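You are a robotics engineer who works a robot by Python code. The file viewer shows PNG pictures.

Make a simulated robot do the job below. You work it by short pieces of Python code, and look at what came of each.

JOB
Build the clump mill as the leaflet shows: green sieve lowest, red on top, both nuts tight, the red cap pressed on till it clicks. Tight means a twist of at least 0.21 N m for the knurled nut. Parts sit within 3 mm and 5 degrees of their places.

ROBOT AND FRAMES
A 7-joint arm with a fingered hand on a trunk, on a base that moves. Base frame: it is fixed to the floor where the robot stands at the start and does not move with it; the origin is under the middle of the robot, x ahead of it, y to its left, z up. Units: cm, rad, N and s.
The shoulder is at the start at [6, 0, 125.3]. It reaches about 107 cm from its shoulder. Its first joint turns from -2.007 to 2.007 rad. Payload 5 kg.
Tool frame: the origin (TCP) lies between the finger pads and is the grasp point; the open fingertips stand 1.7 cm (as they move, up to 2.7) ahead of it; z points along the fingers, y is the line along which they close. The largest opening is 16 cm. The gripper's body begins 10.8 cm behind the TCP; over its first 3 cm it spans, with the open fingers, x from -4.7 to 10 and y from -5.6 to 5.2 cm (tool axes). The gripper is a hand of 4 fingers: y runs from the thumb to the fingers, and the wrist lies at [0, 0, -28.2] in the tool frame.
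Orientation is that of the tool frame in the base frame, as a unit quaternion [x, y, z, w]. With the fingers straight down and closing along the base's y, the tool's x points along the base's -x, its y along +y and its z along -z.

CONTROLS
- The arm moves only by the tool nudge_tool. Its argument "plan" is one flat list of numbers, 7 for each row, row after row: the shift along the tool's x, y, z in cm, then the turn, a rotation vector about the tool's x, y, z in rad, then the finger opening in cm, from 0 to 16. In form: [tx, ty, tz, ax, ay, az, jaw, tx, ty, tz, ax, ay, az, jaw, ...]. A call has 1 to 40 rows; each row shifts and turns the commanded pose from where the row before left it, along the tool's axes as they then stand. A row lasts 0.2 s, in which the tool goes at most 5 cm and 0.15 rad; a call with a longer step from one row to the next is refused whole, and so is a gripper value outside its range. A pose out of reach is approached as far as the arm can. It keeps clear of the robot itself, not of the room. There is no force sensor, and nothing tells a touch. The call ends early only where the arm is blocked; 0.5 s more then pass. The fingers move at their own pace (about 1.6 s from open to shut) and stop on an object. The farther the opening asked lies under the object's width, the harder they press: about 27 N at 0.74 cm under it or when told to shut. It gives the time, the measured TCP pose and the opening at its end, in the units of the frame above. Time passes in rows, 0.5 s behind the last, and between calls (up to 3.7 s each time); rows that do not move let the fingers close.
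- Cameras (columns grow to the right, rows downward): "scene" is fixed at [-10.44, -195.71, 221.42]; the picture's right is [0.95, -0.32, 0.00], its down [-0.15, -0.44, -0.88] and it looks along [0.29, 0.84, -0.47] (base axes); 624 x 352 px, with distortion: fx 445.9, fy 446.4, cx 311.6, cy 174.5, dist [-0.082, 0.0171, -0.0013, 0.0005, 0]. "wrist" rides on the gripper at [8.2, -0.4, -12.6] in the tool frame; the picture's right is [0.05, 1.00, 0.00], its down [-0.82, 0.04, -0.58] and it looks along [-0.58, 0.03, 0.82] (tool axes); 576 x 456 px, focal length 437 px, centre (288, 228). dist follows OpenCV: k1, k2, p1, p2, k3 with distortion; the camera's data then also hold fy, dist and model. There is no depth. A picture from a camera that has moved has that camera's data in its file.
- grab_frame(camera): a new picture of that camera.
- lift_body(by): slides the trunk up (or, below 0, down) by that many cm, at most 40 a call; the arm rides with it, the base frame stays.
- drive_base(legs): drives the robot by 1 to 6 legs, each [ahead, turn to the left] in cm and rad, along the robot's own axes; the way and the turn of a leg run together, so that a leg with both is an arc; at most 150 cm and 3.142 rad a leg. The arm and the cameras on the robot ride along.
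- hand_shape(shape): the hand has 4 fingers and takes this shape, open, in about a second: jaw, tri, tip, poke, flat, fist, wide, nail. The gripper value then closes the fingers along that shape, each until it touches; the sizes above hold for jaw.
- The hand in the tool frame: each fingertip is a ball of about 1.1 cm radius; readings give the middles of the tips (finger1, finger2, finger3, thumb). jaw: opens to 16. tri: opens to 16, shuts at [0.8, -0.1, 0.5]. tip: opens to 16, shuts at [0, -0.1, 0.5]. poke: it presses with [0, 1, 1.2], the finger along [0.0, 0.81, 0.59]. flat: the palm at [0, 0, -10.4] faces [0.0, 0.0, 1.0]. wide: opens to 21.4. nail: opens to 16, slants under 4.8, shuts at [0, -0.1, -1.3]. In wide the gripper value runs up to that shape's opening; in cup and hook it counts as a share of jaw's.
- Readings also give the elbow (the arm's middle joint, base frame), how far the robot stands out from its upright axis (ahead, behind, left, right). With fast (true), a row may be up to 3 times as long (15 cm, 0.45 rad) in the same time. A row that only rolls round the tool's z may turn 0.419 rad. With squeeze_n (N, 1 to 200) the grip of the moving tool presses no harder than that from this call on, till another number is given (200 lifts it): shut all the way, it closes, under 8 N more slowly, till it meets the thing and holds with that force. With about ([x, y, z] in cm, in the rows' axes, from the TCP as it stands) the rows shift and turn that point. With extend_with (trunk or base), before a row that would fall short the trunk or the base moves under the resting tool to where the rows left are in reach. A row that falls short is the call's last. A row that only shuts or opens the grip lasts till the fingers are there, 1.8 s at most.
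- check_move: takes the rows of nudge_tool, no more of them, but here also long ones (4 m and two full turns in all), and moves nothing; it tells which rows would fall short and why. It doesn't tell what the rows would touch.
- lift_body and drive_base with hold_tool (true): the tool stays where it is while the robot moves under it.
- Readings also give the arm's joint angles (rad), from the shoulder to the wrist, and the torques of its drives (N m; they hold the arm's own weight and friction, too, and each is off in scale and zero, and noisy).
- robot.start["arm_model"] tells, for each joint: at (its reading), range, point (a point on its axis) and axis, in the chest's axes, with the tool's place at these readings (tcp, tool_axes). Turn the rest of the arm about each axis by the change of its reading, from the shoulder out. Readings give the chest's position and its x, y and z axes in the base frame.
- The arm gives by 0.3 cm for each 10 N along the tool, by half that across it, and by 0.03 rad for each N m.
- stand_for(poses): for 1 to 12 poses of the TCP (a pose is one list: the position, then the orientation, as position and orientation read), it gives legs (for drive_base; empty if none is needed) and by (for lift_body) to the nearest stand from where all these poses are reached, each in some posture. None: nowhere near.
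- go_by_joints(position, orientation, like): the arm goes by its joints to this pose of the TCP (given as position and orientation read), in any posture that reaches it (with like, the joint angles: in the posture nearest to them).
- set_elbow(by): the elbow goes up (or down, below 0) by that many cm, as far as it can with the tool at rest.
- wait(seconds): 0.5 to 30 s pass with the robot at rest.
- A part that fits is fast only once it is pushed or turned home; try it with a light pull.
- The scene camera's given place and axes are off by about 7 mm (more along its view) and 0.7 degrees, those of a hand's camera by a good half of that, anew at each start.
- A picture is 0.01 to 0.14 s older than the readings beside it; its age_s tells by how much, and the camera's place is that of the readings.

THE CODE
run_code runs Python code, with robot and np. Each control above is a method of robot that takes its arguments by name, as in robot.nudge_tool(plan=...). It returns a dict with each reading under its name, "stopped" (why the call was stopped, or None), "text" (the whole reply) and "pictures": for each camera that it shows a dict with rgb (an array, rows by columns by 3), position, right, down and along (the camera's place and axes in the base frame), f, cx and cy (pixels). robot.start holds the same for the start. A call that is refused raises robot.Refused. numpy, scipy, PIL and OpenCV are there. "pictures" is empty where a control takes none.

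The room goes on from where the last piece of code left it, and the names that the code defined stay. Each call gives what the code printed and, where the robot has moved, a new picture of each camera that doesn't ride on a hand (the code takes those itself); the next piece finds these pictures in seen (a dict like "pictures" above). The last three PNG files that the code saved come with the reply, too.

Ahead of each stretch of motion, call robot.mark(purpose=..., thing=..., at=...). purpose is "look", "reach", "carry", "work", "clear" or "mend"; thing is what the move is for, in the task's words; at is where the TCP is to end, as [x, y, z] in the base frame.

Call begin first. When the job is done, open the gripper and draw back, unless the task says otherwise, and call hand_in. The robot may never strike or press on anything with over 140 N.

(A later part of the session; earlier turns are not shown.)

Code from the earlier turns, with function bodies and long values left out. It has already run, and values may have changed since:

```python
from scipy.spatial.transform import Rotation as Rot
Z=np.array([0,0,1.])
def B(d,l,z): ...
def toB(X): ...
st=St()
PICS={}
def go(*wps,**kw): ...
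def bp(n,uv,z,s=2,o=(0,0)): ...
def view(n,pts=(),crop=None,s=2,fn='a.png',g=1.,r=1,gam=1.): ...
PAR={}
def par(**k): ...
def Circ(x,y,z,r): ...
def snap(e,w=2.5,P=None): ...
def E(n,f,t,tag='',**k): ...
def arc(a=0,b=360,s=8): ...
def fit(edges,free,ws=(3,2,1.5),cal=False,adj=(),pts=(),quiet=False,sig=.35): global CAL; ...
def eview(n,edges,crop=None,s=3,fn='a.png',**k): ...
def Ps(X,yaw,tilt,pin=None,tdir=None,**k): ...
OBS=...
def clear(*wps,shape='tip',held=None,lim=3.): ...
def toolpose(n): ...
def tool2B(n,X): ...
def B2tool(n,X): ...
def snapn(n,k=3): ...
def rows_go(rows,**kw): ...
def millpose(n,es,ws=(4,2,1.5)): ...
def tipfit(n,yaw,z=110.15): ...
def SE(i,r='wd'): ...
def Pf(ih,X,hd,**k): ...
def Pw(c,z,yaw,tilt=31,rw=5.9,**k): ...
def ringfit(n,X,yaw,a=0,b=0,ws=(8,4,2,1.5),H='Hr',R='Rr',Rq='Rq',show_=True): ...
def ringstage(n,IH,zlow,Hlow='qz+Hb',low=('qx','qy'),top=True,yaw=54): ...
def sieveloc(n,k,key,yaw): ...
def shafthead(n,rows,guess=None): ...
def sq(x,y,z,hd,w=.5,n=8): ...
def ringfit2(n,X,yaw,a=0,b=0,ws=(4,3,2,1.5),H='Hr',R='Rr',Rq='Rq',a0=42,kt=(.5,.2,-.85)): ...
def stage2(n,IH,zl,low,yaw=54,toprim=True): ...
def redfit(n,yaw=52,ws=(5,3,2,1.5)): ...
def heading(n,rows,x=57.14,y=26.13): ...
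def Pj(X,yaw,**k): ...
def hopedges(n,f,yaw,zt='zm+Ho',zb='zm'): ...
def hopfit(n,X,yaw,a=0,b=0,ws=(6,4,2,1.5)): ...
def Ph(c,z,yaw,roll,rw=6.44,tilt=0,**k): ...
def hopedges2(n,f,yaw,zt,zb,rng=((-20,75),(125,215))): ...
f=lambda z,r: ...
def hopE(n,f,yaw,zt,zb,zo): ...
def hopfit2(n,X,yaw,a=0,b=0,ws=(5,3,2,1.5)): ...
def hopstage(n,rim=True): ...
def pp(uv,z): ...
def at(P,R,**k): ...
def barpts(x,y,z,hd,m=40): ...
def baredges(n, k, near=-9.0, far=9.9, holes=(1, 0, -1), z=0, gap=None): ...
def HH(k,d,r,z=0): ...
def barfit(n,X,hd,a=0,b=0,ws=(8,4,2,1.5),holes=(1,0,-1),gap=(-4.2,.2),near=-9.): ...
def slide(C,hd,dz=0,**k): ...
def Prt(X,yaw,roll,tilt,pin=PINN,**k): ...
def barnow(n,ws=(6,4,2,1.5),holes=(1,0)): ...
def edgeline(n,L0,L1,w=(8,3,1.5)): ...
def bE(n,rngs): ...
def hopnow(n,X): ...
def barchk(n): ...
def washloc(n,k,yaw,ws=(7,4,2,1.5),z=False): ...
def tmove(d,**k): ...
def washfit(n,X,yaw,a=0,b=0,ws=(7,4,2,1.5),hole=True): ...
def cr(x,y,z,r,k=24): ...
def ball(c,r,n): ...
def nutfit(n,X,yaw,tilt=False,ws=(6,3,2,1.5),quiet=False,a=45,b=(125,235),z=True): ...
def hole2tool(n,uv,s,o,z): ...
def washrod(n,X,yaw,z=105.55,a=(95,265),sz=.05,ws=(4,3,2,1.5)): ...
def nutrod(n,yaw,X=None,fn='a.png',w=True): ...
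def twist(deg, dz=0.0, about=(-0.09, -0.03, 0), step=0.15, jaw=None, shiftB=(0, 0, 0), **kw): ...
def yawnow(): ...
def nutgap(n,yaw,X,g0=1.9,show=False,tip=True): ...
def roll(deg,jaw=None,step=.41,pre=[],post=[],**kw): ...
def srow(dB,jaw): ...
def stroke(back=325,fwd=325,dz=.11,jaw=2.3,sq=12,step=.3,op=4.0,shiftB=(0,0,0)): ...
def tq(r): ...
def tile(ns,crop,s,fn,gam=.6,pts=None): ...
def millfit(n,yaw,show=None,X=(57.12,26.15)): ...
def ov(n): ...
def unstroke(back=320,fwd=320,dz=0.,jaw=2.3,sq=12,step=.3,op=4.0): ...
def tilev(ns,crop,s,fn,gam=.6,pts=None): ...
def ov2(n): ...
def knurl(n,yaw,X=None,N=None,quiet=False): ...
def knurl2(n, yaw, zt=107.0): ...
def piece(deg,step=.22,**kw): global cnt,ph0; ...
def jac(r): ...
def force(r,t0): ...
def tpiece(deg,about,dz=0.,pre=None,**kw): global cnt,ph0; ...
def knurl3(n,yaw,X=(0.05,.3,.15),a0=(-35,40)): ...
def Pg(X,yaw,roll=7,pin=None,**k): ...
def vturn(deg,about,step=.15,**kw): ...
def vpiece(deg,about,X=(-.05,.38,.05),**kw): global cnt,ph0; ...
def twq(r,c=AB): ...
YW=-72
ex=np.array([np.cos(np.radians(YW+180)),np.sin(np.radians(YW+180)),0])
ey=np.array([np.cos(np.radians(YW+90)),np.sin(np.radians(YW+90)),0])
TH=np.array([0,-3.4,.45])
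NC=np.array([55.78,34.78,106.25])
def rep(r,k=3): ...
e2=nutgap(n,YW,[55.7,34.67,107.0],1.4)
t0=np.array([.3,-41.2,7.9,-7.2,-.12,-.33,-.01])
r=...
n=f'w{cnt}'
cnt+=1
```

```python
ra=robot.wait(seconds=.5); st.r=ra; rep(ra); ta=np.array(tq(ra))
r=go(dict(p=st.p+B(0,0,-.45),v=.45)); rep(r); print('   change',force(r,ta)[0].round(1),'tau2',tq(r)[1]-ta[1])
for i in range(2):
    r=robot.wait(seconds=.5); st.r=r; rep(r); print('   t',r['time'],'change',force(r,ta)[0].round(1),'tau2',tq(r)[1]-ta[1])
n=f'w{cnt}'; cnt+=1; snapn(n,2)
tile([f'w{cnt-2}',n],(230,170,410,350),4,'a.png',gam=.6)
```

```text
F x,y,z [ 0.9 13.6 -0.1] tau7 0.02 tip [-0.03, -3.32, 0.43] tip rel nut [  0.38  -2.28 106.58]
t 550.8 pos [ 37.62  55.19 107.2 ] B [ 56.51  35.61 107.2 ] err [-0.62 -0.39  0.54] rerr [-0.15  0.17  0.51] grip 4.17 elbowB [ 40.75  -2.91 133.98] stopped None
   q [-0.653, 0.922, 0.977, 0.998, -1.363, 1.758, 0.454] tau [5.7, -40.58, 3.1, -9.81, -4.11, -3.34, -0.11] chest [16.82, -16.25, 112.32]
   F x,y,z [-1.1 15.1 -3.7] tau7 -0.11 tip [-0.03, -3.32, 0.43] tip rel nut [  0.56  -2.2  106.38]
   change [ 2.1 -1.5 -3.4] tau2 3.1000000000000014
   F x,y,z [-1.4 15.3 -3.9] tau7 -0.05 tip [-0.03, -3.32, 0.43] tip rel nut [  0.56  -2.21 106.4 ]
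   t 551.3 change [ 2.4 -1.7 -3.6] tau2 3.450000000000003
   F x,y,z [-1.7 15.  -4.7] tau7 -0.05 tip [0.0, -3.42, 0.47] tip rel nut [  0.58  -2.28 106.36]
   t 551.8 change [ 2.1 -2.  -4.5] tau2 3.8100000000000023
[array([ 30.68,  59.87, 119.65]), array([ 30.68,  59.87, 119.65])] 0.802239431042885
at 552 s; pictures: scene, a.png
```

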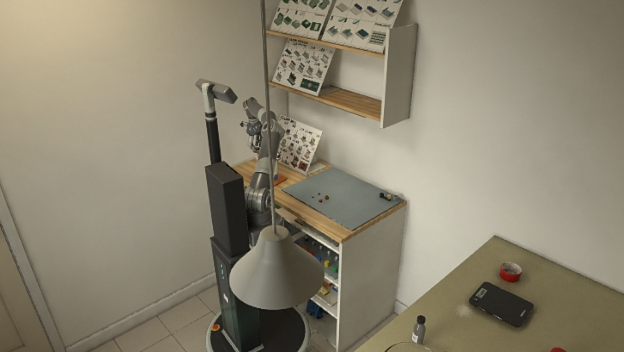

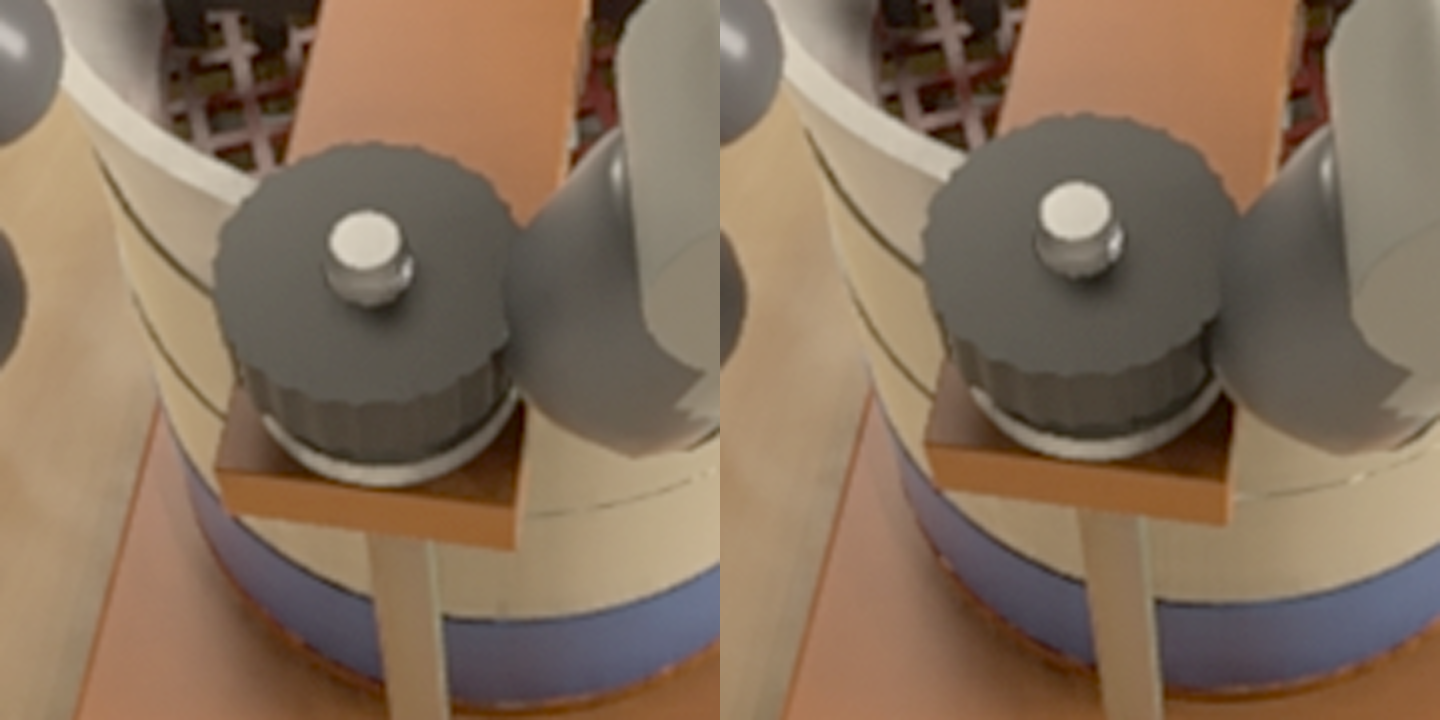

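```python
MF=np.array([0,3.2,.62])
W=[dict(p=st.p+B(*(-1.0*ey)),v=.6),Pg(NC+2.7*ey,YW,roll=2,pin=MF,jaw=4.2,v=.6,w=.05)]
r=go(*W); t0b=t0.copy(); t0=np.array(tq(r)); rep(r,1)
for i in range(3):
    r=go(dict(p=st.p+B(*(-.6*ey)),v=.4)); rep(r,1)
r=robot.wait(seconds=1.); st.r=r; rep(r,1)
n=f'w{cnt}'; cnt+=1; snapn(n,2); view(n,[],crop=(150,130,390,370),s=4,fn='a.png',gam=.7)
```

```text
t 553.1 pos [ 36.91  53.68 107.07] B [ 55.25  34.51 107.07] err [ 0.01 -0.11  0.31] rerr [0.27 0.02 0.35] grip 4.0 elbowB [ 41.28  -3.44 133.94] stopped None
   q [-0.641, 0.922, 0.979, 0.993, -1.325, 1.819, 0.408] tau [0.92, -43.36, 7.79, -7.13, 0.06, -0.27, -0.01] chest [16.9, -16.17, 112.34]
   F x,y,z [0. 0. 0.] tau7 -0.01 tip [-0.02, 3.25, 0.55] tip rel nut [ -0.04   2.79 106.64]
t 554.0 pos [ 36.42  53.11 106.95] B [ 54.58  34.18 106.95] err [-0.03 -0.29  0.19] rerr [ 0.43 -0.18  0.35] grip 4.23 elbowB [ 41.11  -3.41 134.42] stopped None
   q [-0.628, 0.909, 0.988, 1.026, -1.316, 1.801, 0.433] tau [-1.41, -40.97, 8.59, -6.66, 0.81, 0.42, -0.06] chest [16.92, -16.18, 112.34]
   F x,y,z [ 0.8 -2.9 -1.4] tau7 -0.06 tip [-0.03, 3.49, 0.65] tip rel nut [ -0.15   2.29 106.45]
t 555.0 pos [ 36.18  52.95 107.12] B [ 54.29  34.13 107.12] err [ 0.18 -0.05  0.36] rerr [ 0.33 -0.13  0.19] grip 4.26 elbowB [ 41.03  -3.86 134.83] stopped None
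   q [-0.621, 0.899, 0.991, 1.047, -1.311, 1.794, 0.449] tau [-3.6, -39.57, 9.56, -5.3, 2.17, 1.83, -0.05] chest [16.92, -16.09, 112.32]
   F x,y,z [ 0.2 -8.8 -1.8] tau7 -0.05 tip [0.05, 3.7, 0.69] tip rel nut [ -0.04   2.21 106.58]
t 555.9 pos [ 36.1   52.72 107.  ] B [ 54.13  33.95 107.  ] err [0.55 0.12 0.24] rerr [ 0.49 -0.33  0.19] grip 4.24 elbowB [ 40.76  -4.42 134.88] stopped None
   q [-0.614, 0.89, 0.997, 1.07, -1.306, 1.784, 0.464] tau [-5.46, -40.32, 11.55, -4.39, 3.37, 2.54, 0.03] chest [16.96, -16.06, 112.31]
   F x,y,z [  1.3 -12.9  -0.2] tau7 0.03 tip [-0.07, 3.59, 0.71] tip rel nut [ -0.28   1.89 106.45]
   F x,y,z [ -0.2 -10.7   0.9] tau7 -0.03 tip [-0.03, 2.9, 0.63] tip rel nut [ -0.19   0.99 106.41]
[array([ 29.8 ,  58.01, 119.49]), array([ 29.8 ,  58.01, 119.49])] 1.9975125893437298
at 557 s; pictures: scene, a.png
```

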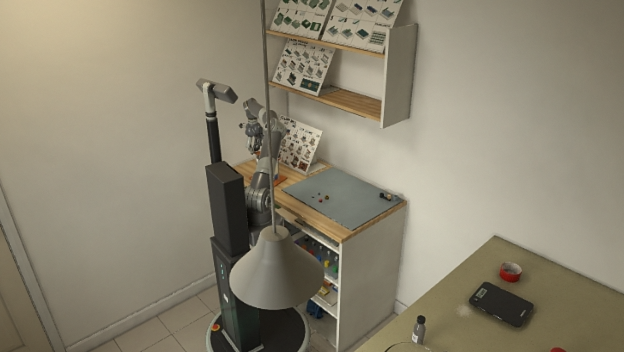

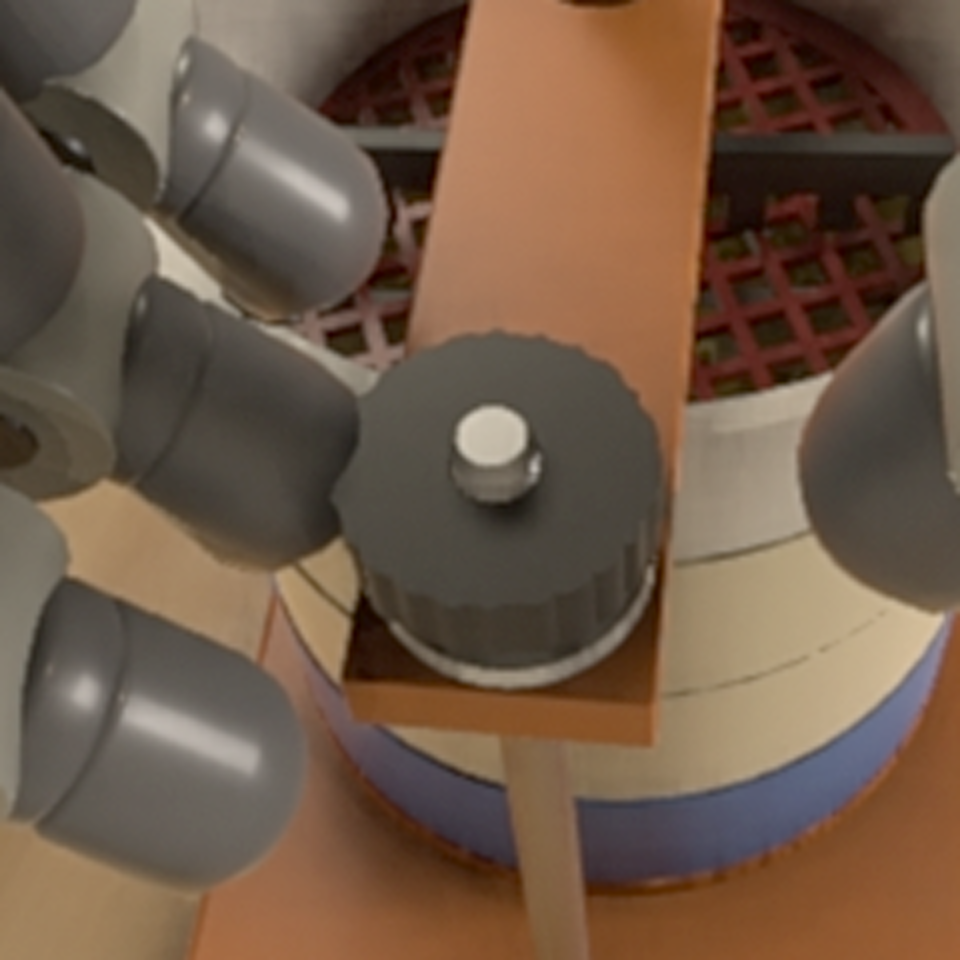

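```python
print(st.r['position'],st.r['fingertips'])
e2=nutgap(n,YW,tool2B(n,[.15,-.1,.15]),1.4)
def ov3(n): return ov2(n)+[np.array([[55.7,34.67,z] for z in np.arange(89,107.4,1)])]
tile(['w205',n],(150,0,460,456),2.3,'a.png',gam=.7,pts=ov3)
```

```text
[35.91, 52.62, 106.92] [[3.02, 3.23, 0.55], [-0.03, 2.9, 0.63], [-3.08, 3.1, 0.68], [0.0, -3.28, 0.45]]
w209 axis 54.22 34.68 top 107.31 top over washer 1.159 in tool [ 0.65  0.5  -0.36]
at 557 s; pictures: a.png
```

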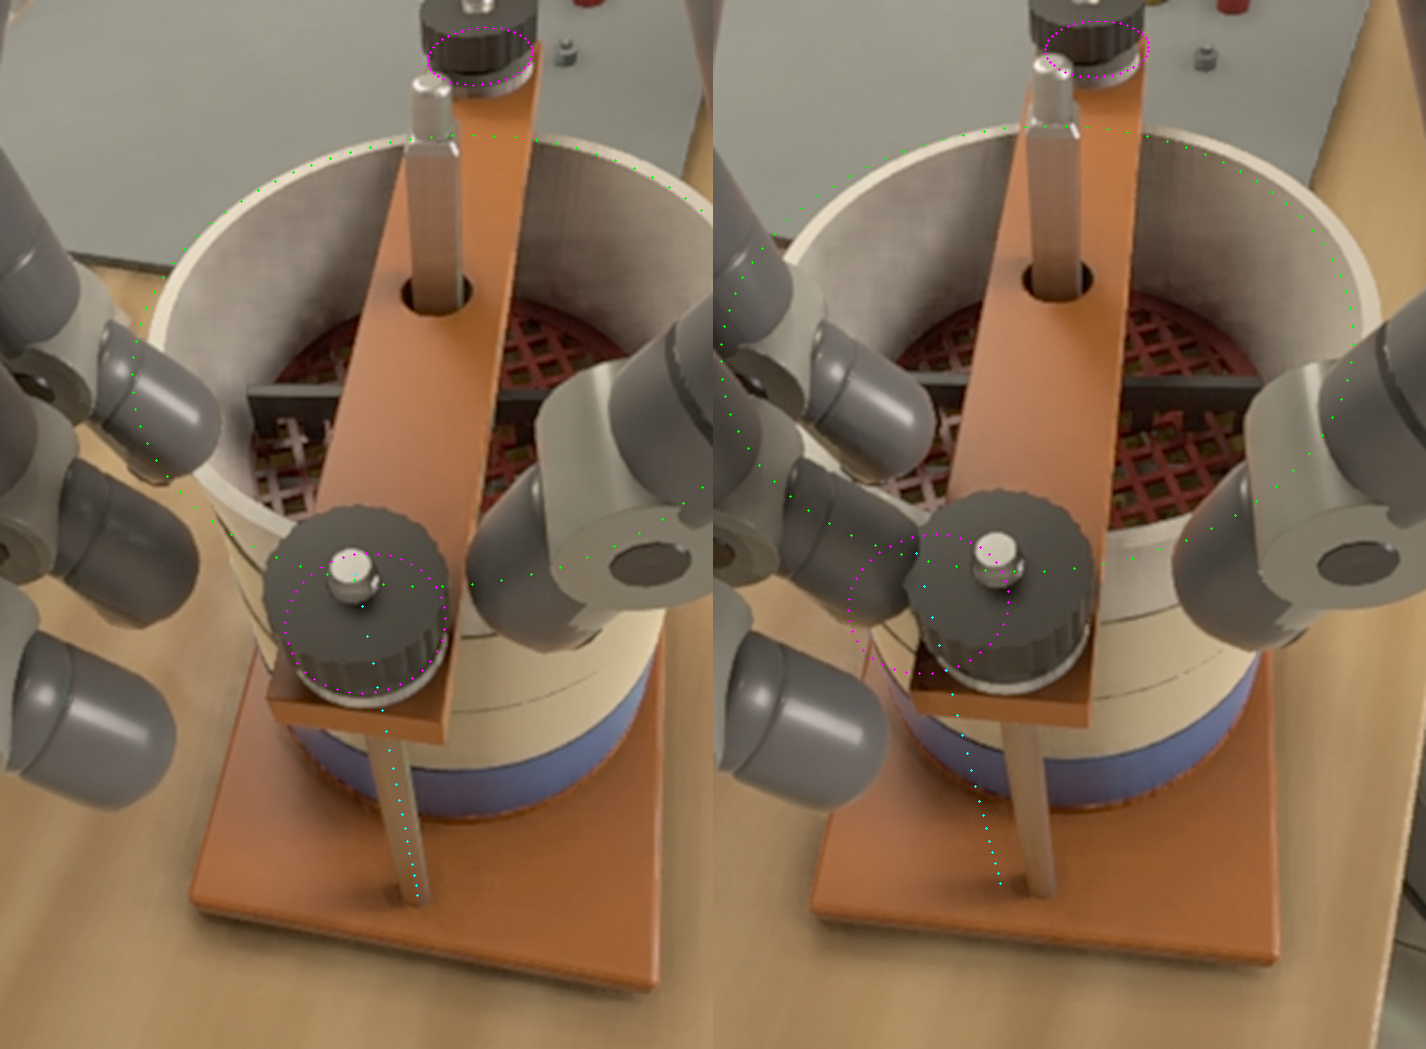

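```python
def nutxy(n,yaw,X,z=107.0,arcs=((-50,50),),w=True,show=None):
    par(qx=(X[0],1),qy=(X[1],1),qz=(z,.02))
    es=[E(n,Circ('qx','qy','qz','Rn'),np.concatenate([arc(yaw+a,yaw+b,3) for a,b in arcs]),'t')]
    fit(es,'qx qy',ws=(8,5,3,2),quiet=True); X=np.array([PAR['qx'],PAR['qy'],z]); print(n,'nut',X,'in tool',B2tool(n,X)); 
    if show: eview(n,es,crop=show,s=4,fn='a.png',gam=.6)
    return X
X=bp('w209',[(497,468)],107.0,4,(150,130)); print(X)
NL=nutxy('w209',YW,X,arcs=((-110,40),),show=(150,130,390,370))
print('rod foot',bp('w209',[(1043-713,893)],89.05,2.3,(150,0)),'before',bp('w205',[(418,900)],89.05,2.3,(150,0)))
print('right nut washer front',bp('w209',[(1088-713,88)],105.25,2.3,(150,0)),'before',bp('w205',[(480,97)],105.25,2.3,(150,0)))
print('shaft top',bp('w209',[(1052-713,63)],110.1,2.3,(150,0)),'before',bp('w205',[(432,81)],110.1,2.3,(150,0)))
```

```text
[ 54.37  34.51 107.  ]
w209 nut [ 54.39  34.46 107.  ] in tool [ 0.39  0.59 -0.05]
rod foot [54.38 34.51 89.05] before [55.63 34.83 89.05]
right nut washer front [ 58.23  19.05 105.25] before [ 58.06  19.06 105.25]
shaft top [ 56.5   26.03 110.1 ] before [ 56.93  26.19 110.1 ]
at 557 s; pictures: a.png
```

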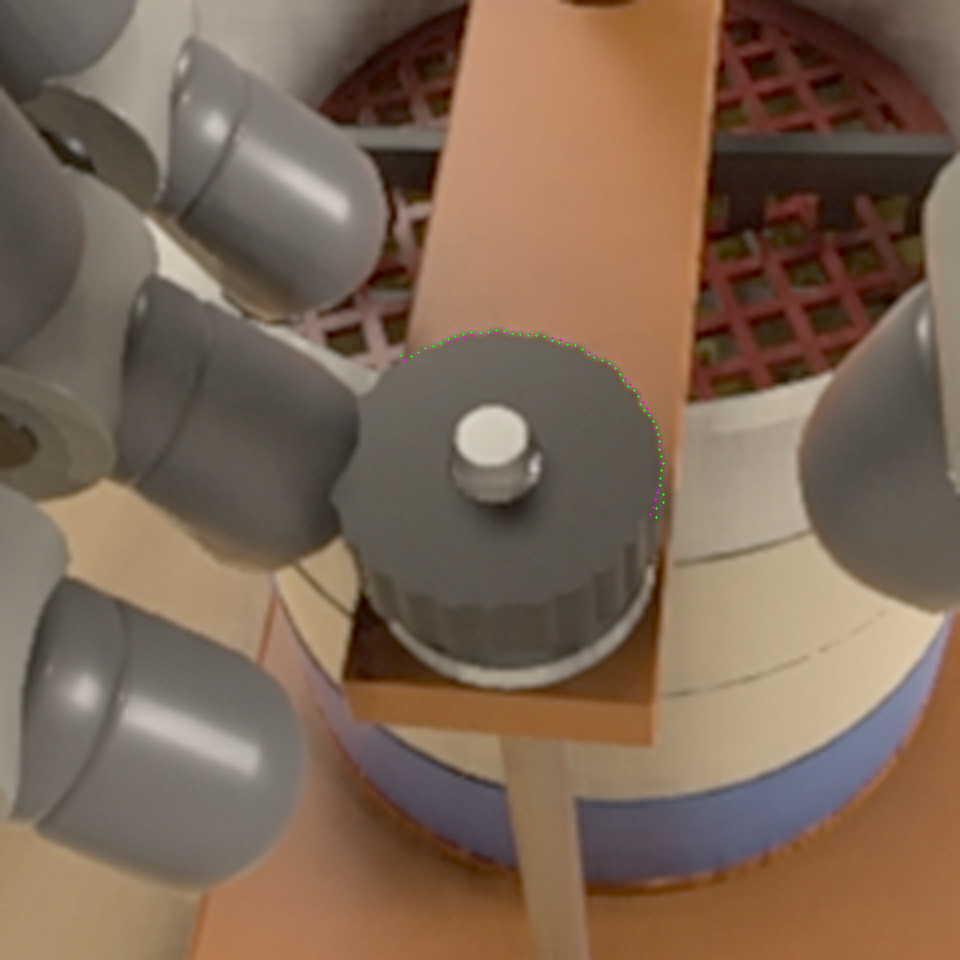

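```python
print('left wall',bp('w163',[(640,378),(1000,462)],88.05,2))
RL=NL[:2].copy(); RR=np.array([58.75,17.75]); SH=np.array([56.58,26.1])
OBS['rodL']=('v',*RL,107.4,.39); OBS['rodR']=('v',*RR,107.4,.39); OBS['nutR']=('v',*RR,107.0,1.5); OBS['shaft']=('v',*SH,110.15,.6); OBS['pan']=('v',*SH,104.3,7.0); OBS['rotor']=('v',*SH,102.5,1.25)
FM=np.array([1.5,6.1,.66])
def Pv(X,yaw,roll=-2,**k): return Ps(X,yaw,roll,pin=FM,tdir=yaw+90,**k)
W=[dict(p=st.p+B(*(.9*ey)),jaw=5.,v=.5),dict(p=st.p+B(*(.9*ey))+B(0,0,3.),jaw=7,v=1.5),Pv([RL[0]+.05,RL[1]+.1,109.3],YW,jaw=10,v=2),Pv([RL[0]+.05,RL[1]+.1,108.7],YW,jaw=10,v=.6)]
clear(*W,shape='jaw')
robot.mark(purpose="mend",thing="set two fingertips on top of the second knurled nut",at=[float(x) for x in W[-1]['p']])
r=go(*W); print(r['fingertips'])
n=f'w{cnt}'; cnt+=1; snapn(n,2)
print('tips',tool2B(n,np.array(r['fingertips'])))
view(n,[cr(*RL,107.0,1.456,40),cr(*RL,107.4,.31)],s=2,fn='a.png',gam=.7)
```

```text
left wall [[52.17 55.55 88.05]
 [70.38 55.53 88.05]]
8 rows, reach 72.6 {'rodL': (0.6, 7), 'shaft': (2.5, 7), 'pan': (0.9, 0)} every row is in reach

t 559.3 pos [ 32.49  48.08 109.71] B [ 48.97  31.14 109.71] err [-0.1  -0.18  0.14] rerr [ 0.25 -0.26  0.34] grip 9.72 elbowB [ 39.82  -6.76 137.88] stopped None
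   q [-0.543, 0.803, 1.061, 1.199, -1.232, 1.831, 0.487] tau [0.36, -37.53, 8.43, -7.65, 0.16, -0.08, -0.02] chest [16.95, -16.21, 112.23]
[[3.02, 6.01, 0.7], [0.02, 6.08, 0.64], [-2.95, 5.95, 0.73], [-0.03, -6.19, 0.34]]
[array([ 27.17,  54.07, 122.37]), array([ 27.17,  54.07, 122.37])] 3.578400391894087
tips [[ 53.82  35.82 108.88]
 [ 54.83  33.   108.94]
 [ 55.64  30.14 108.85]
 [ 43.21  29.1  109.59]]
at 559 s; pictures: scene, a.png
```

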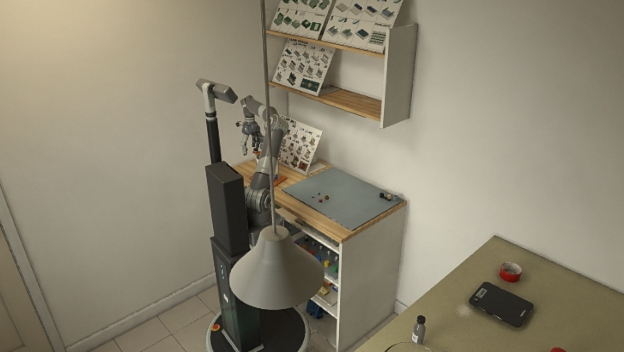

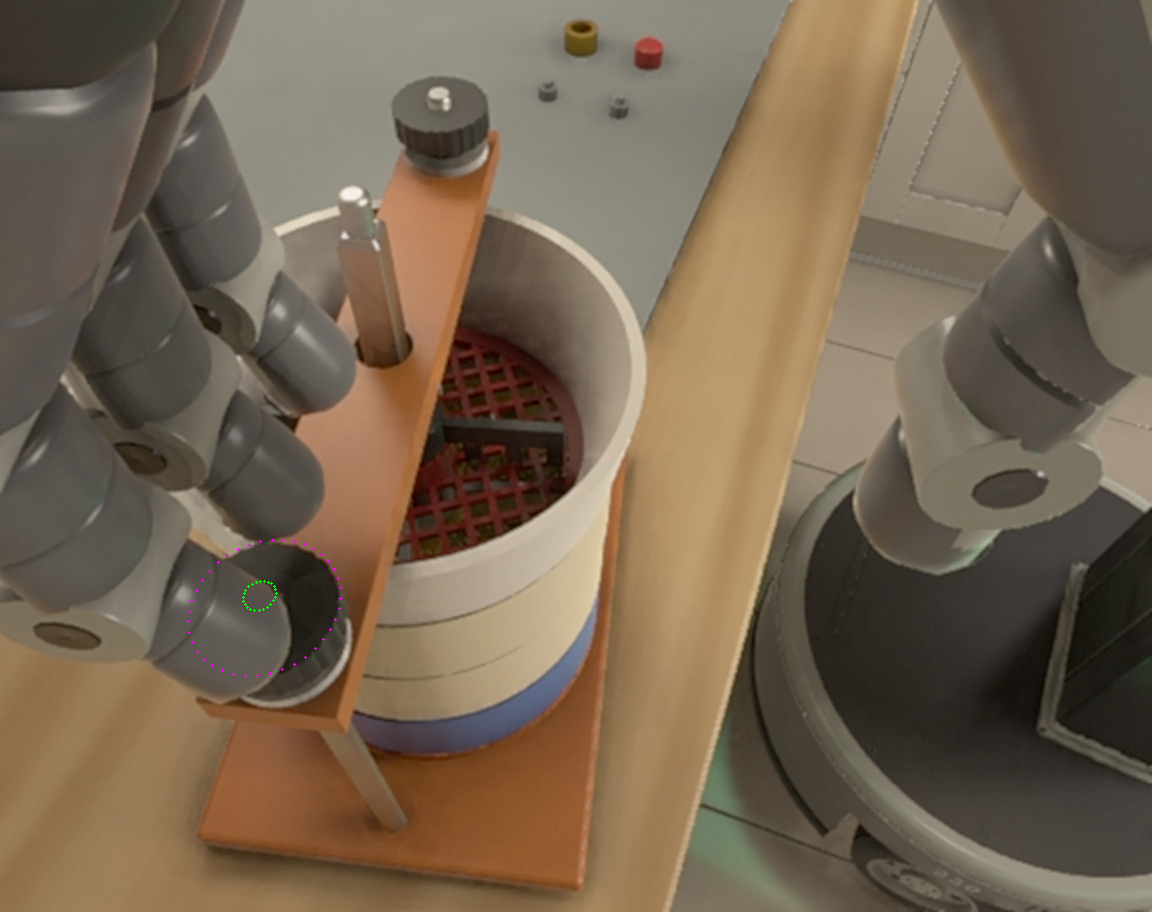

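```python
NL=nutxy(n,YW,RL,arcs=((-125,10),),show=(60,230,240,400))
tp=np.array(st.r['fingertips']); mid=(tp[0]+tp[1])/2; print('mid in tool',mid,'offset nut-mid (ex,ey,z)',[round(float((NL-tool2B(n,mid))@e),2) for e in (ex,ey,Z)])
t0=np.array(tq(st.r))
```

```text
w210 nut [ 54.39  34.55 107.  ] in tool [1.63 6.2  2.58]
mid in tool [1.52 6.04 0.67] offset nut-mid (ex,ey,z) [0.11, 0.1, -1.91]
at 559 s; pictures: a.png
```

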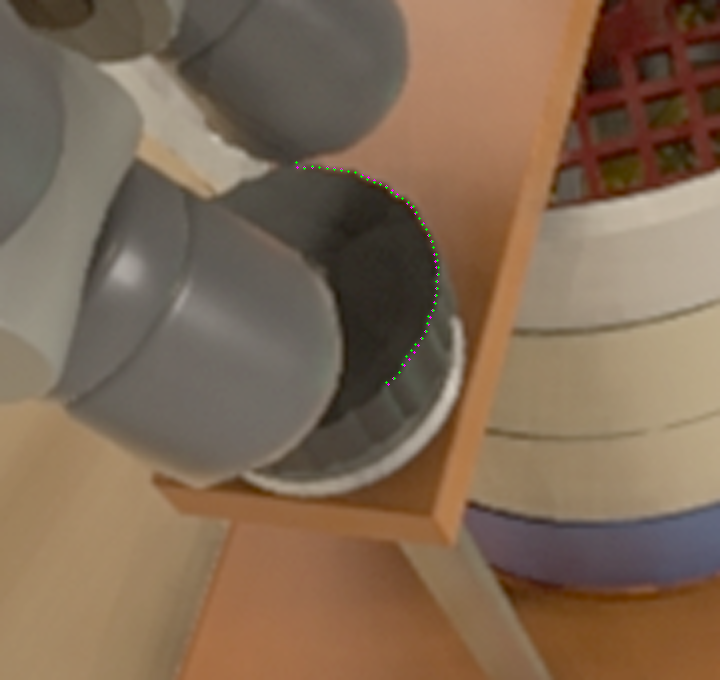

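```python
def wrench(r,t0,pt=(1.5,6.1,1.7),pr=True):
    J=jac(r); Rt=Rot.from_quat(r['orientation']); p=Rt.apply(pt)/100; sg=np.array([.6,.8,.7,.5,.12,.12,.035]); d=np.array(tq(r))-t0
    Jv=J[:,:3]+np.cross(J[:,3:],p); yv=Rt.apply([0,1,0]); A=np.c_[Jv,J[:,5],J[:,3:]@yv]
    x=np.linalg.lstsq(np.r_[A/sg[:,None],[[0,0,0,0,1/.1]]],np.r_[d/sg,0],rcond=None)[0]; e1=Rt.apply([1,0,0]); e1[2]=0; e1/=np.linalg.norm(e1); e2=np.cross(e1,Z)
    out=np.array([x[:3]@e1,x[:3]@e2,-x[2],-x[3],x[4]])
    if pr: print('   Fx,Fy,Fdown',out[:3].round(1),'twist cw',round(out[3],3),'My',round(out[4],2),'tips',r['fingertips'][:3])
    return out
robot.mark(purpose="work",thing="press on the second knurled nut and tighten it",at=[float(x) for x in st.p+B(0,0,-1.2)])
r=go(dict(p=st.p+B(*(.08*ex+.08*ey))+B(0,0,-.45),v=.25),dict(p=st.p+B(*(.08*ex+.08*ey))+B(0,0,-1.3),v=.25)); wrench(r,t0)
def vlook(yaw=None,show=True):
    global cnt
    n=f'w{cnt}'; cnt+=1; snapn(n,2); y=yawnow() if yaw is None else yaw
    X=nutxy(n,y,NL,arcs=((-115,-20),),show=(60,200,240,400) if show else None); tp=np.array(st.r['fingertips']); print('   nut-mid in tool',(B2tool(n,X)-(tp[0]+tp[1])/2).round(2),'ball z',tool2B(n,tp[:2])[:,2])
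    e=E(n,Circ('qx','qy','qz','Rn'),arc(y-115,y-20,1),'t'); snap(e,2)
    P=bp(n,e['uv'],PAR['qz'],1); d=P[:,:2]-X[:2]; t=np.arctan2(d[:,1],d[:,0]); t0_=np.radians(y-67); tt=(t-t0_+np.pi)%(2*np.pi)-np.pi; rr=np.hypot(*d.T)
    A=np.c_[np.ones_like(t),tt,tt**2,tt**3,np.cos(24*t),np.sin(24*t)]; c=np.linalg.lstsq(A,rr,rcond=None)[0]; print('   knurl amp',round(np.hypot(c[4],c[5]),3),'world phase',round(np.degrees(np.arctan2(c[5],c[4]))/24%15,1)); return n
n=vlook()
```

```text
t 560.6 pos [ 32.63  48.2  108.8 ] B [ 49.14  31.19 108.8 ] err [ 0.03 -0.17  0.53] rerr [ 0.62 -0.55  0.19] grip 9.72 elbowB [ 40.08  -7.06 137.53] stopped None
   q [-0.538, 0.808, 1.063, 1.218, -1.229, 1.796, 0.513] tau [0.46, -31.68, 6.4, -5.87, 0.39, 0.05, -0.1] chest [16.81, -16.18, 112.36]
   Fx,Fy,Fdown [0.6 0.8 8.4] twist cw -0.056 My 0.02 tips [[3.03, 5.97, 0.65], [-0.01, 6.06, 0.54], [-2.95, 5.95, 0.73]]
[array([ 27.01,  54.04, 121.6 ]), array([ 27.01,  54.04, 121.6 ])] 0.9334313068551007
w211 nut [ 54.36  34.5  107.  ] in tool [1.54 6.06 1.77]
   nut-mid in tool [0.03 0.05 1.18] ball z [108.13 108.23]
   knurl amp 0.015 world phase 5.2
at 561 s; pictures: scene, a.png
```

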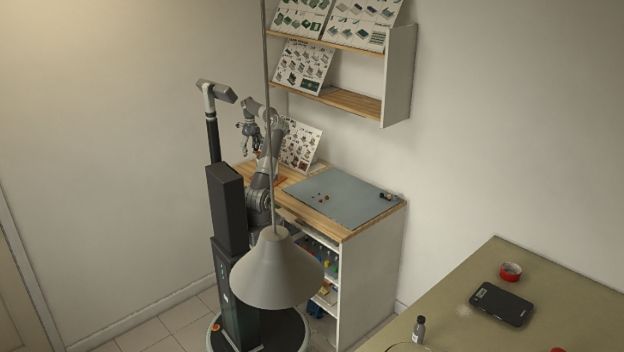

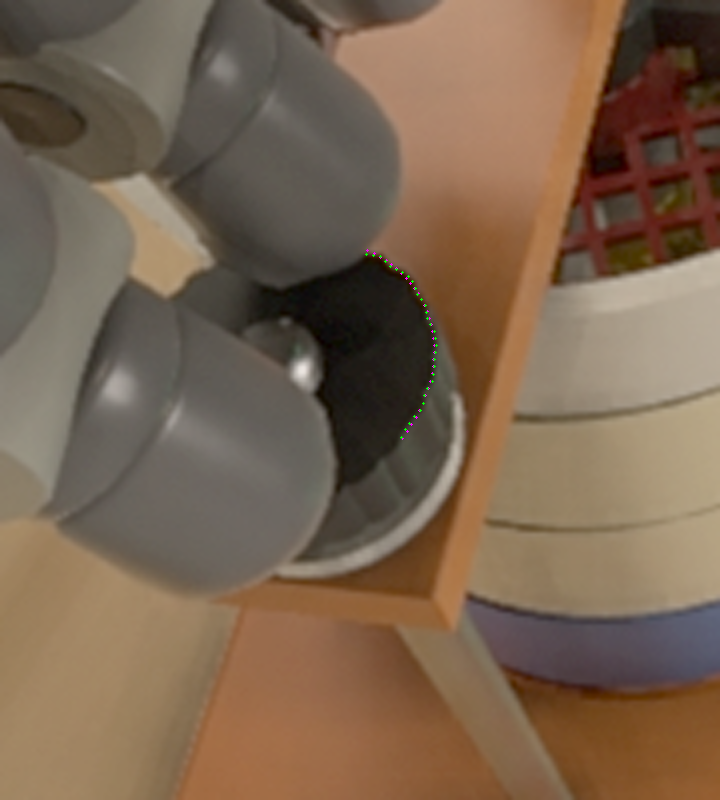

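```python
r=go(dict(p=st.p+B(0,0,-1.1),v=.3)); wrench(r,t0); n=vlook()
```

```text
t 561.7 pos [ 32.52  48.25 108.64] B [ 49.06  31.28 108.64] err [-0.08 -0.12  1.47] rerr [ 2.3  -1.56  0.07] grip 9.84 elbowB [ 40.4   -7.84 138.39] stopped None
   q [-0.52, 0.798, 1.073, 1.258, -1.223, 1.74, 0.559] tau [0.58, -19.9, 3.03, -3.0, 0.86, 0.03, -0.1] chest [16.88, -16.41, 112.26]
   Fx,Fy,Fdown [ 3.5  4.  24.8] twist cw 0.073 My 0.04 tips [[3.03, 5.97, 0.65], [-0.01, 6.06, 0.54], [-2.95, 5.95, 0.73]]
[array([ 26.97,  53.93, 121.24]), array([ 26.97,  53.93, 121.24])] 5.4952764579272255
w212 nut [ 54.42  34.63 107.  ] in tool [1.55 5.99 1.69]
   nut-mid in tool [ 0.04 -0.03  1.09] ball z [108.06 108.13]
   knurl amp 0.013 world phase 5.8
at 562 s; pictures: scene, a.png
```

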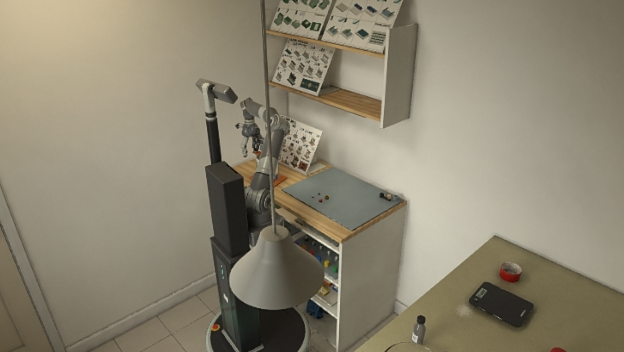

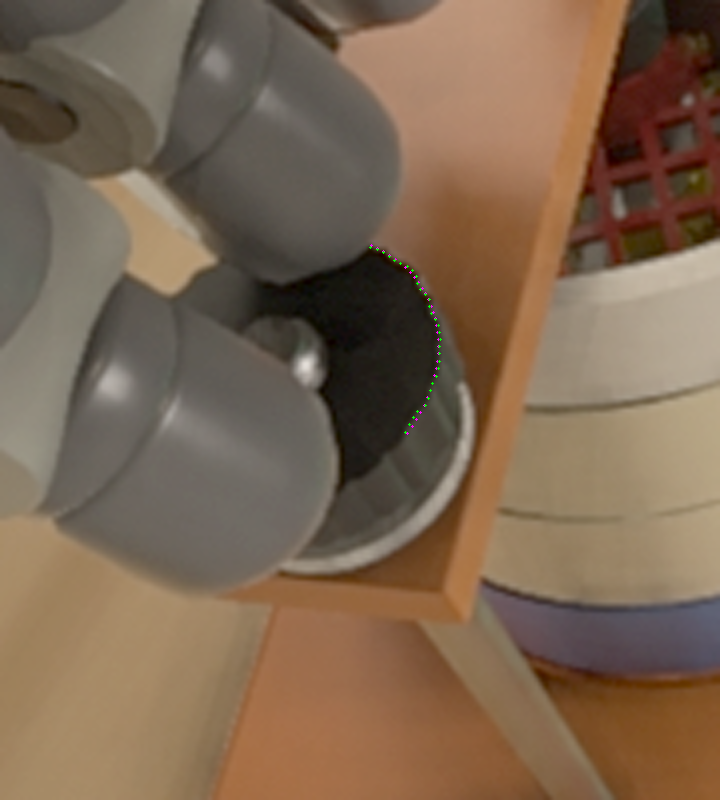

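```python
RN=st.R; PN_=st.p.copy()
r=go(dict(p=PN_+B(*(-.02*ex-.02*ey))+B(0,0,-.85),R=Rot.from_rotvec(np.radians([-3.6,2.3,0]))*RN,v=.2,w=.02)); wrench(r,t0); n=vlook()
print('actual tilt vs nominal',np.degrees((Rot.from_quat(r['orientation'])*RN.inv()).as_rotvec()).round(1))
```

```text
t 563.1 pos [ 32.56  48.27 108.77] B [ 49.11  31.28 108.77] err [-0.04 -0.07  2.45] rerr [ 4.51 -2.76 -0.44] grip 9.86 elbowB [ 40.35  -6.42 137.61] stopped None
   q [-0.546, 0.815, 1.052, 1.21, -1.223, 1.787, 0.524] tau [-0.21, -3.86, -2.01, 1.68, 1.61, 0.13, -0.16] chest [16.97, -16.48, 112.39]
   Fx,Fy,Fdown [ 6.9  6.1 47.6] twist cw 0.183 My 0.08 tips [[3.03, 5.97, 0.65], [-0.01, 6.06, 0.54], [-2.95, 5.95, 0.73]]
[array([ 27.12,  54.15, 121.48]), array([ 27.12,  54.15, 121.48])] 4.873590044265757
w213 nut [ 54.37  34.53 107.  ] in tool [1.54 6.   1.71]
   nut-mid in tool [ 0.03 -0.02  1.11] ball z [108.07 108.15]
   knurl amp 0.015 world phase 5.2
actual tilt vs nominal [ 0.9 -0.4 -0.4]
at 563 s; pictures: scene, a.png
```

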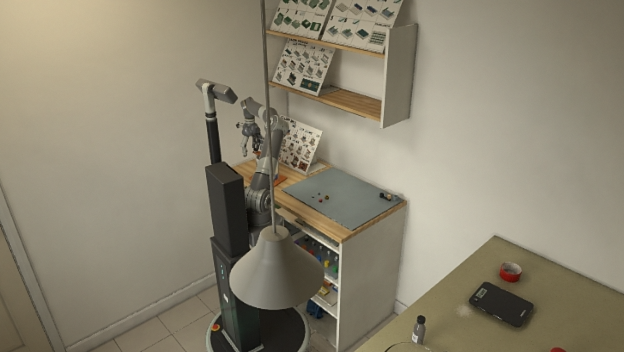

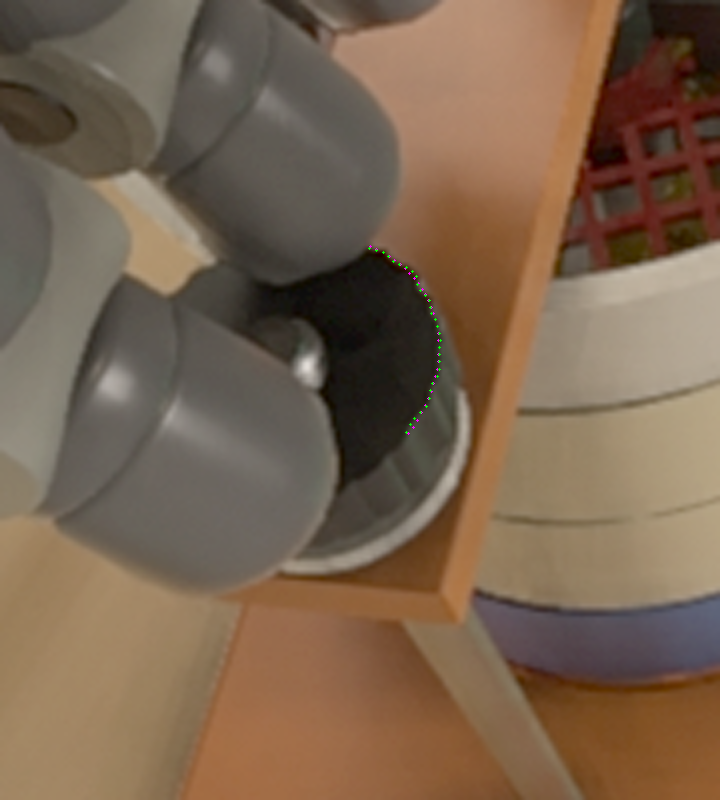

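```python
CC=np.array([54.37+.13,34.52+.11,0])
def orbit(deg,dz=0.,step=4.,dR=None):
    k=int(np.ceil(abs(deg)/step)); c=B(*CC); W=[]
    for i in range(1,k+1):
        Rz=Rot.from_euler('z',-deg*i/k,degrees=True); W.append(dict(p=c+Rz.apply(st.p-c)+[0,0,dz*i/k],R=Rz*st.R,n=1,w=1,blend=0))
    r=go(*W); return r
r=orbit(12); wrench(r,t0); n=vlook()
r=orbit(12); wrench(r,t0); n=vlook()
```

```text
t 564.2 pos [ 31.55  49.12 108.95] B [ 48.52  32.47 108.95] err [-0.05 -0.08  2.63] rerr [ 4.1  -3.47 -0.2 ] grip 9.98 elbowB [ 39.98  -5.84 137.14] stopped None
   q [-0.578, 0.826, 1.044, 1.182, -1.225, 1.792, 0.735] tau [0.75, -4.01, -2.89, 0.83, 1.32, 0.09, -0.06] chest [16.93, -16.47, 112.36]
   Fx,Fy,Fdown [ 6.2  5.8 46.9] twist cw 0.235 My 0.02 tips [[3.01, 5.84, 0.63], [0.03, 6.31, 0.56], [-2.95, 5.95, 0.73]]
[array([ 27.4 ,  55.98, 121.5 ]), array([ 27.4 ,  55.98, 121.5 ])] 6.794476425438597
w214 nut [ 54.42  34.52 107.  ] in tool [1.44 6.1  1.79]
   nut-mid in tool [-0.08  0.03  1.2 ] ball z [108.18 108.21]
   knurl amp 0.013 world phase 4.8
t 565.3 pos [ 30.71  50.16 108.75] B [ 48.16  33.75 108.75] err [-0.1  -0.08  2.43] rerr [ 3.44 -4.24  0.45] grip 10.1 elbowB [ 39.3   -4.74 136.61] stopped None
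   q [-0.62, 0.827, 1.009, 1.15, -1.21, 1.784, 0.934] tau [1.74, -3.98, -2.99, 0.88, 1.69, 1.06, 0.06] chest [16.76, -16.43, 112.25]
   Fx,Fy,Fdown [ 2.6  3.7 45.4] twist cw 0.159 My -0.02 tips [[3.01, 5.84, 0.63], [0.1, 6.5, 0.6], [-2.95, 5.95, 0.73]]
[array([ 28.04,  57.7 , 121.63]), array([ 28.04,  57.7 , 121.63])] 5.023167184454191
w215 nut [ 54.38  34.55 107.  ] in tool [1.36 6.1  1.75]
   nut-mid in tool [-0.19 -0.07  1.14] ball z [108.15 108.13]
   knurl amp 0.015 world phase 4.6
at 565 s; pictures: scene, a.png
```

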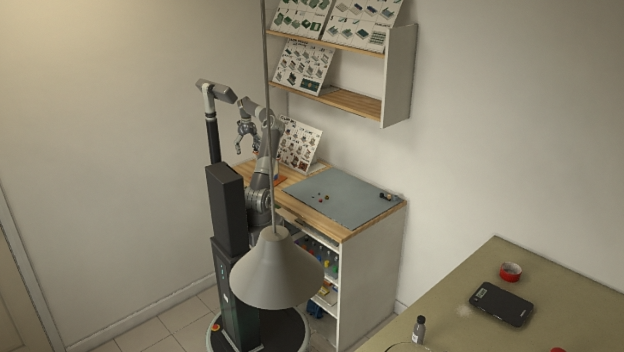

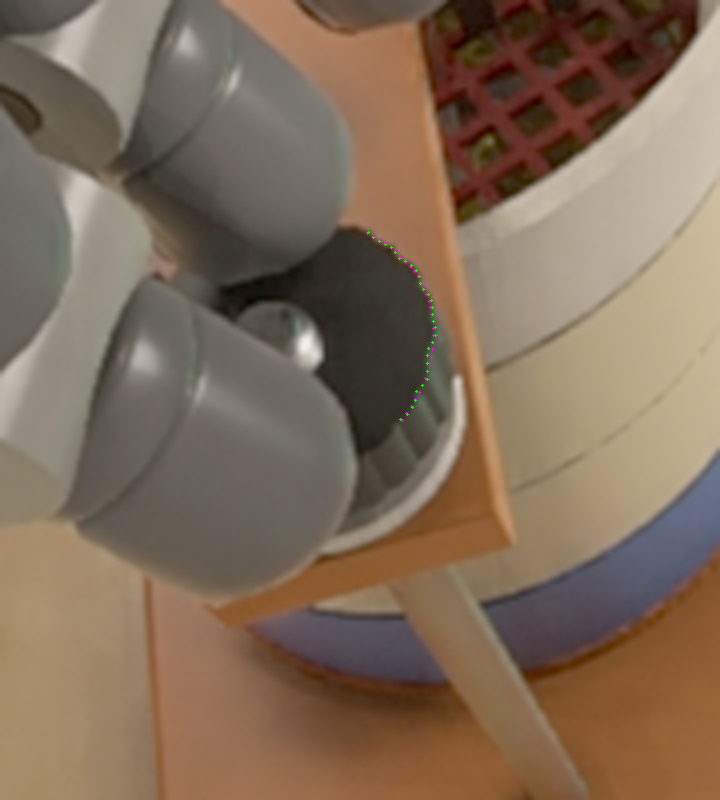

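```python
def tiltax():
    v=st.R.apply([1.5,6.1,0]); v[2]=0; a=np.cross(v,Z); return a/np.linalg.norm(a)   # the axis about which the load tilts the hand
def hx(): v=st.R.apply([1,0,0]); v[2]=0; return v/np.linalg.norm(v)
def hy(): return np.cross(hx(),Z)
print(tiltax())
r=go(dict(p=st.p-.14*hx()+B(0,0,-1.2),R=Rot.from_rotvec(-np.radians(3.3)*tiltax())*st.R,v=.2,w=.02)); wrench(r,t0); n=vlook()
```

```text
[ 0.52 -0.85  0.  ]
t 567.3 pos [ 31.05  50.15 108.82] B [ 48.47  33.61 108.82] err [0.2  0.04 3.7 ] rerr [ 5.04 -6.25  0.33] grip 9.85 elbowB [ 39.76  -4.77 136.61] stopped None
   q [-0.621, 0.838, 1.004, 1.129, -1.201, 1.792, 0.911] tau [0.99, 14.89, -8.3, 6.25, 3.19, 2.2, 0.2] chest [16.77, -16.65, 112.32]
   Fx,Fy,Fdown [ 3.7  2.4 70.4] twist cw 0.338 My -0.02 tips [[3.0, 5.75, 0.62], [0.04, 6.39, 0.5], [-2.95, 5.95, 0.73]]
[array([ 28.44,  57.75, 121.64]), array([ 28.44,  57.75, 121.64])] 4.99312281717024
w216 nut [ 54.39  34.48 107.  ] in tool [1.36 5.89 1.69]
   nut-mid in tool [-0.16 -0.18  1.13] ball z [108.1  108.15]
   knurl amp 0.012 world phase 3.6
at 567 s; pictures: scene, a.png
```

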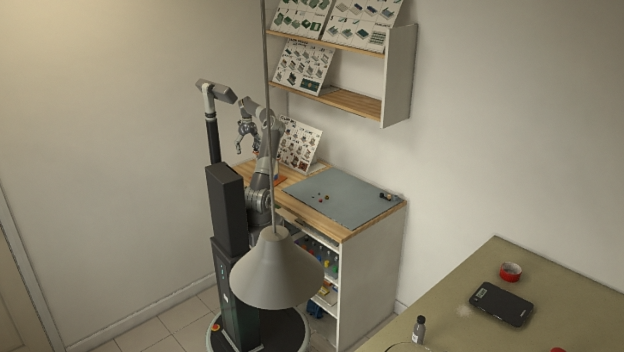

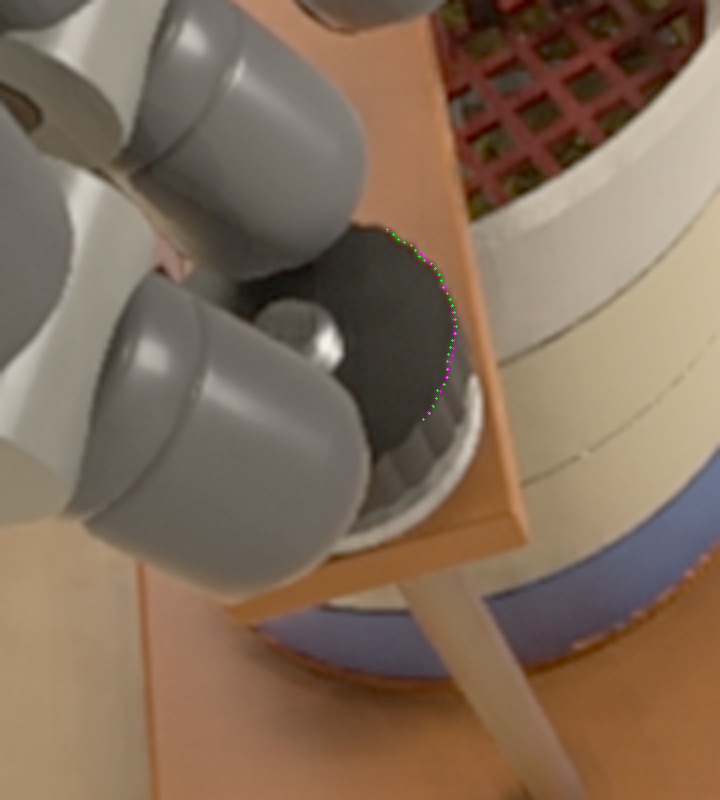

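```python
def orbit2(deg,d=(0,0),dz=0.,step=3.5):
    global CC
    k=int(np.ceil(abs(deg)/step)); c=B(*CC); W=[]; s=d[0]*hx()+d[1]*hy()
    for i in range(1,k+1):
        Rz=Rot.from_euler('z',-deg*i/k,degrees=True); W.append(dict(p=c+Rz.apply(st.p+s*i/k-c)+[0,0,dz*i/k],R=Rz*st.R,n=1,w=1,blend=0))
    return go(*W)
r=orbit2(10,d=(-.06,-.2)); wrench(r,t0); n=vlook()
```

```text
t 568.4 pos [ 31.25  51.39 108.72] B [ 49.15  34.67 108.72] err [1.09 0.4  3.6 ] rerr [ 3.7  -7.38  0.88] grip 10.55 elbowB [ 39.54  -3.73 135.95] stopped None
   q [-0.653, 0.857, 0.986, 1.082, -1.225, 1.813, 1.063] tau [-6.57, 12.93, -1.09, 9.73, 9.09, 6.42, 0.53] chest [16.77, -16.52, 112.28]
   Fx,Fy,Fdown [ -6.3 -16.1  65.2] twist cw 0.388 My -0.03 tips [[3.05, 7.98, 0.54], [-0.04, 5.83, 0.37], [-2.95, 5.95, 0.73]]
[array([ 30.08,  59.25, 121.34]), array([ 30.08,  59.25, 121.34])] 3.8115507228719947
w217 nut [ 54.37  34.56 107.  ] in tool [1.28 5.02 1.57]
   nut-mid in tool [-0.22 -1.88  1.12] ball z [107.97 108.17]
   knurl amp 0.008 world phase 2.4
at 568 s; pictures: scene, a.png
```

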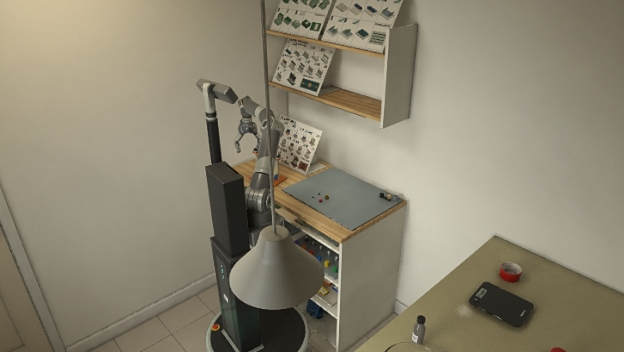

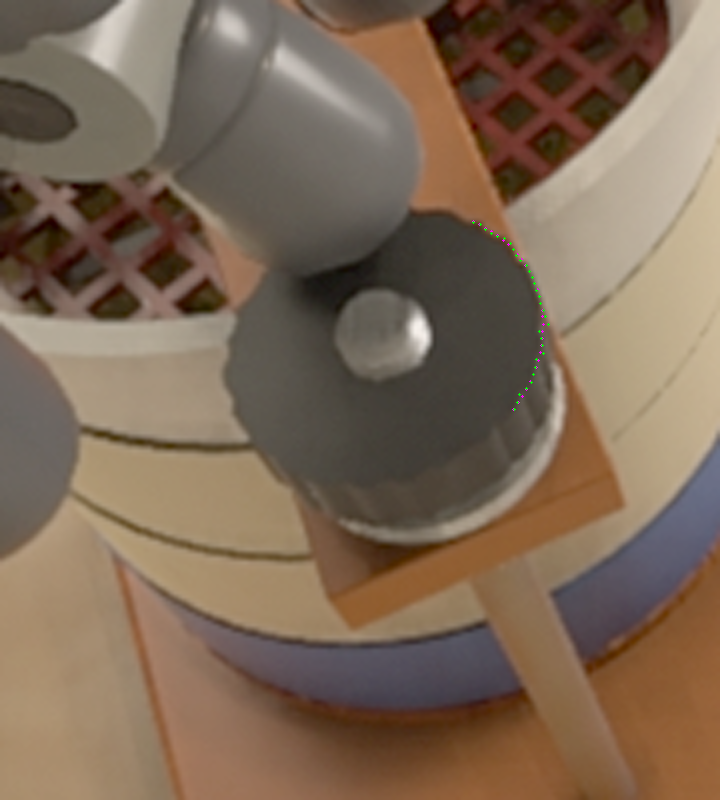

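```python
def phase(n,arcs,X=None,z=107.0,show=None):
    y=np.degrees(np.arctan2(*(-toolpose(n)[1][[1,0],0])))
    X=NL if X is None else X
    par(qx=(X[0],1),qy=(X[1],1),qz=(z,.02))
    es=[E(n,Circ('qx','qy','qz','Rn'),arc(y+a,y+b,1),'t',thr=1.2) for a,b in arcs]
    fit(es,'qx qy',ws=(5,3,2),quiet=True); c0=np.array([PAR['qx'],PAR['qy']]); zs=[]
    for e in es:
        P=bp(n,e['uv'],z,1); d=P[:,:2]-c0; t=np.arctan2(d[:,1],d[:,0]); tt=np.unwrap(t); tt=tt-tt.mean(); rr=np.hypot(*d.T)
        A=np.c_[np.ones_like(t),tt,tt**2,np.cos(24*t),np.sin(24*t)]; c=np.linalg.lstsq(A,rr,rcond=None)[0]; zs.append((round(np.hypot(c[3],c[4]),3),round(np.degrees(np.arctan2(c[4],c[3]))/24%15,1)))
    print(n,'centre',c0,'amp,phase',[(float(a),float(b)) for a,b in zs])
    if show: eview(n,es,crop=show,s=8,fn='a.png',gam=.55)
for n in ('w209','w210','w211','w212','w213','w214','w215','w216'): phase(n,[(-110,-25)])
phase('w217',[(-110,-25),(40,130),(-170,-115)],show=(105,245,215,345))
```

```text
w209 centre [54.24 34.56] amp,phase [(0.012, 12.1)]
w210 centre [54.39 34.55] amp,phase [(0.011, 5.3)]
w211 centre [54.36 34.5 ] amp,phase [(0.013, 5.3)]
w212 centre [54.42 34.63] amp,phase [(0.013, 6.1)]
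w213 centre [54.37 34.53] amp,phase [(0.014, 5.4)]
w214 centre [54.42 34.52] amp,phase [(0.013, 4.8)]
w215 centre [54.38 34.55] amp,phase [(0.014, 4.9)]
w216 centre [54.39 34.48] amp,phase [(0.01, 4.0)]
w217 centre [54.38 34.55] amp,phase [(0.01, 1.8), (0.008, 4.4), (0.019, 3.9)]
at 568 s; pictures: a.png
```

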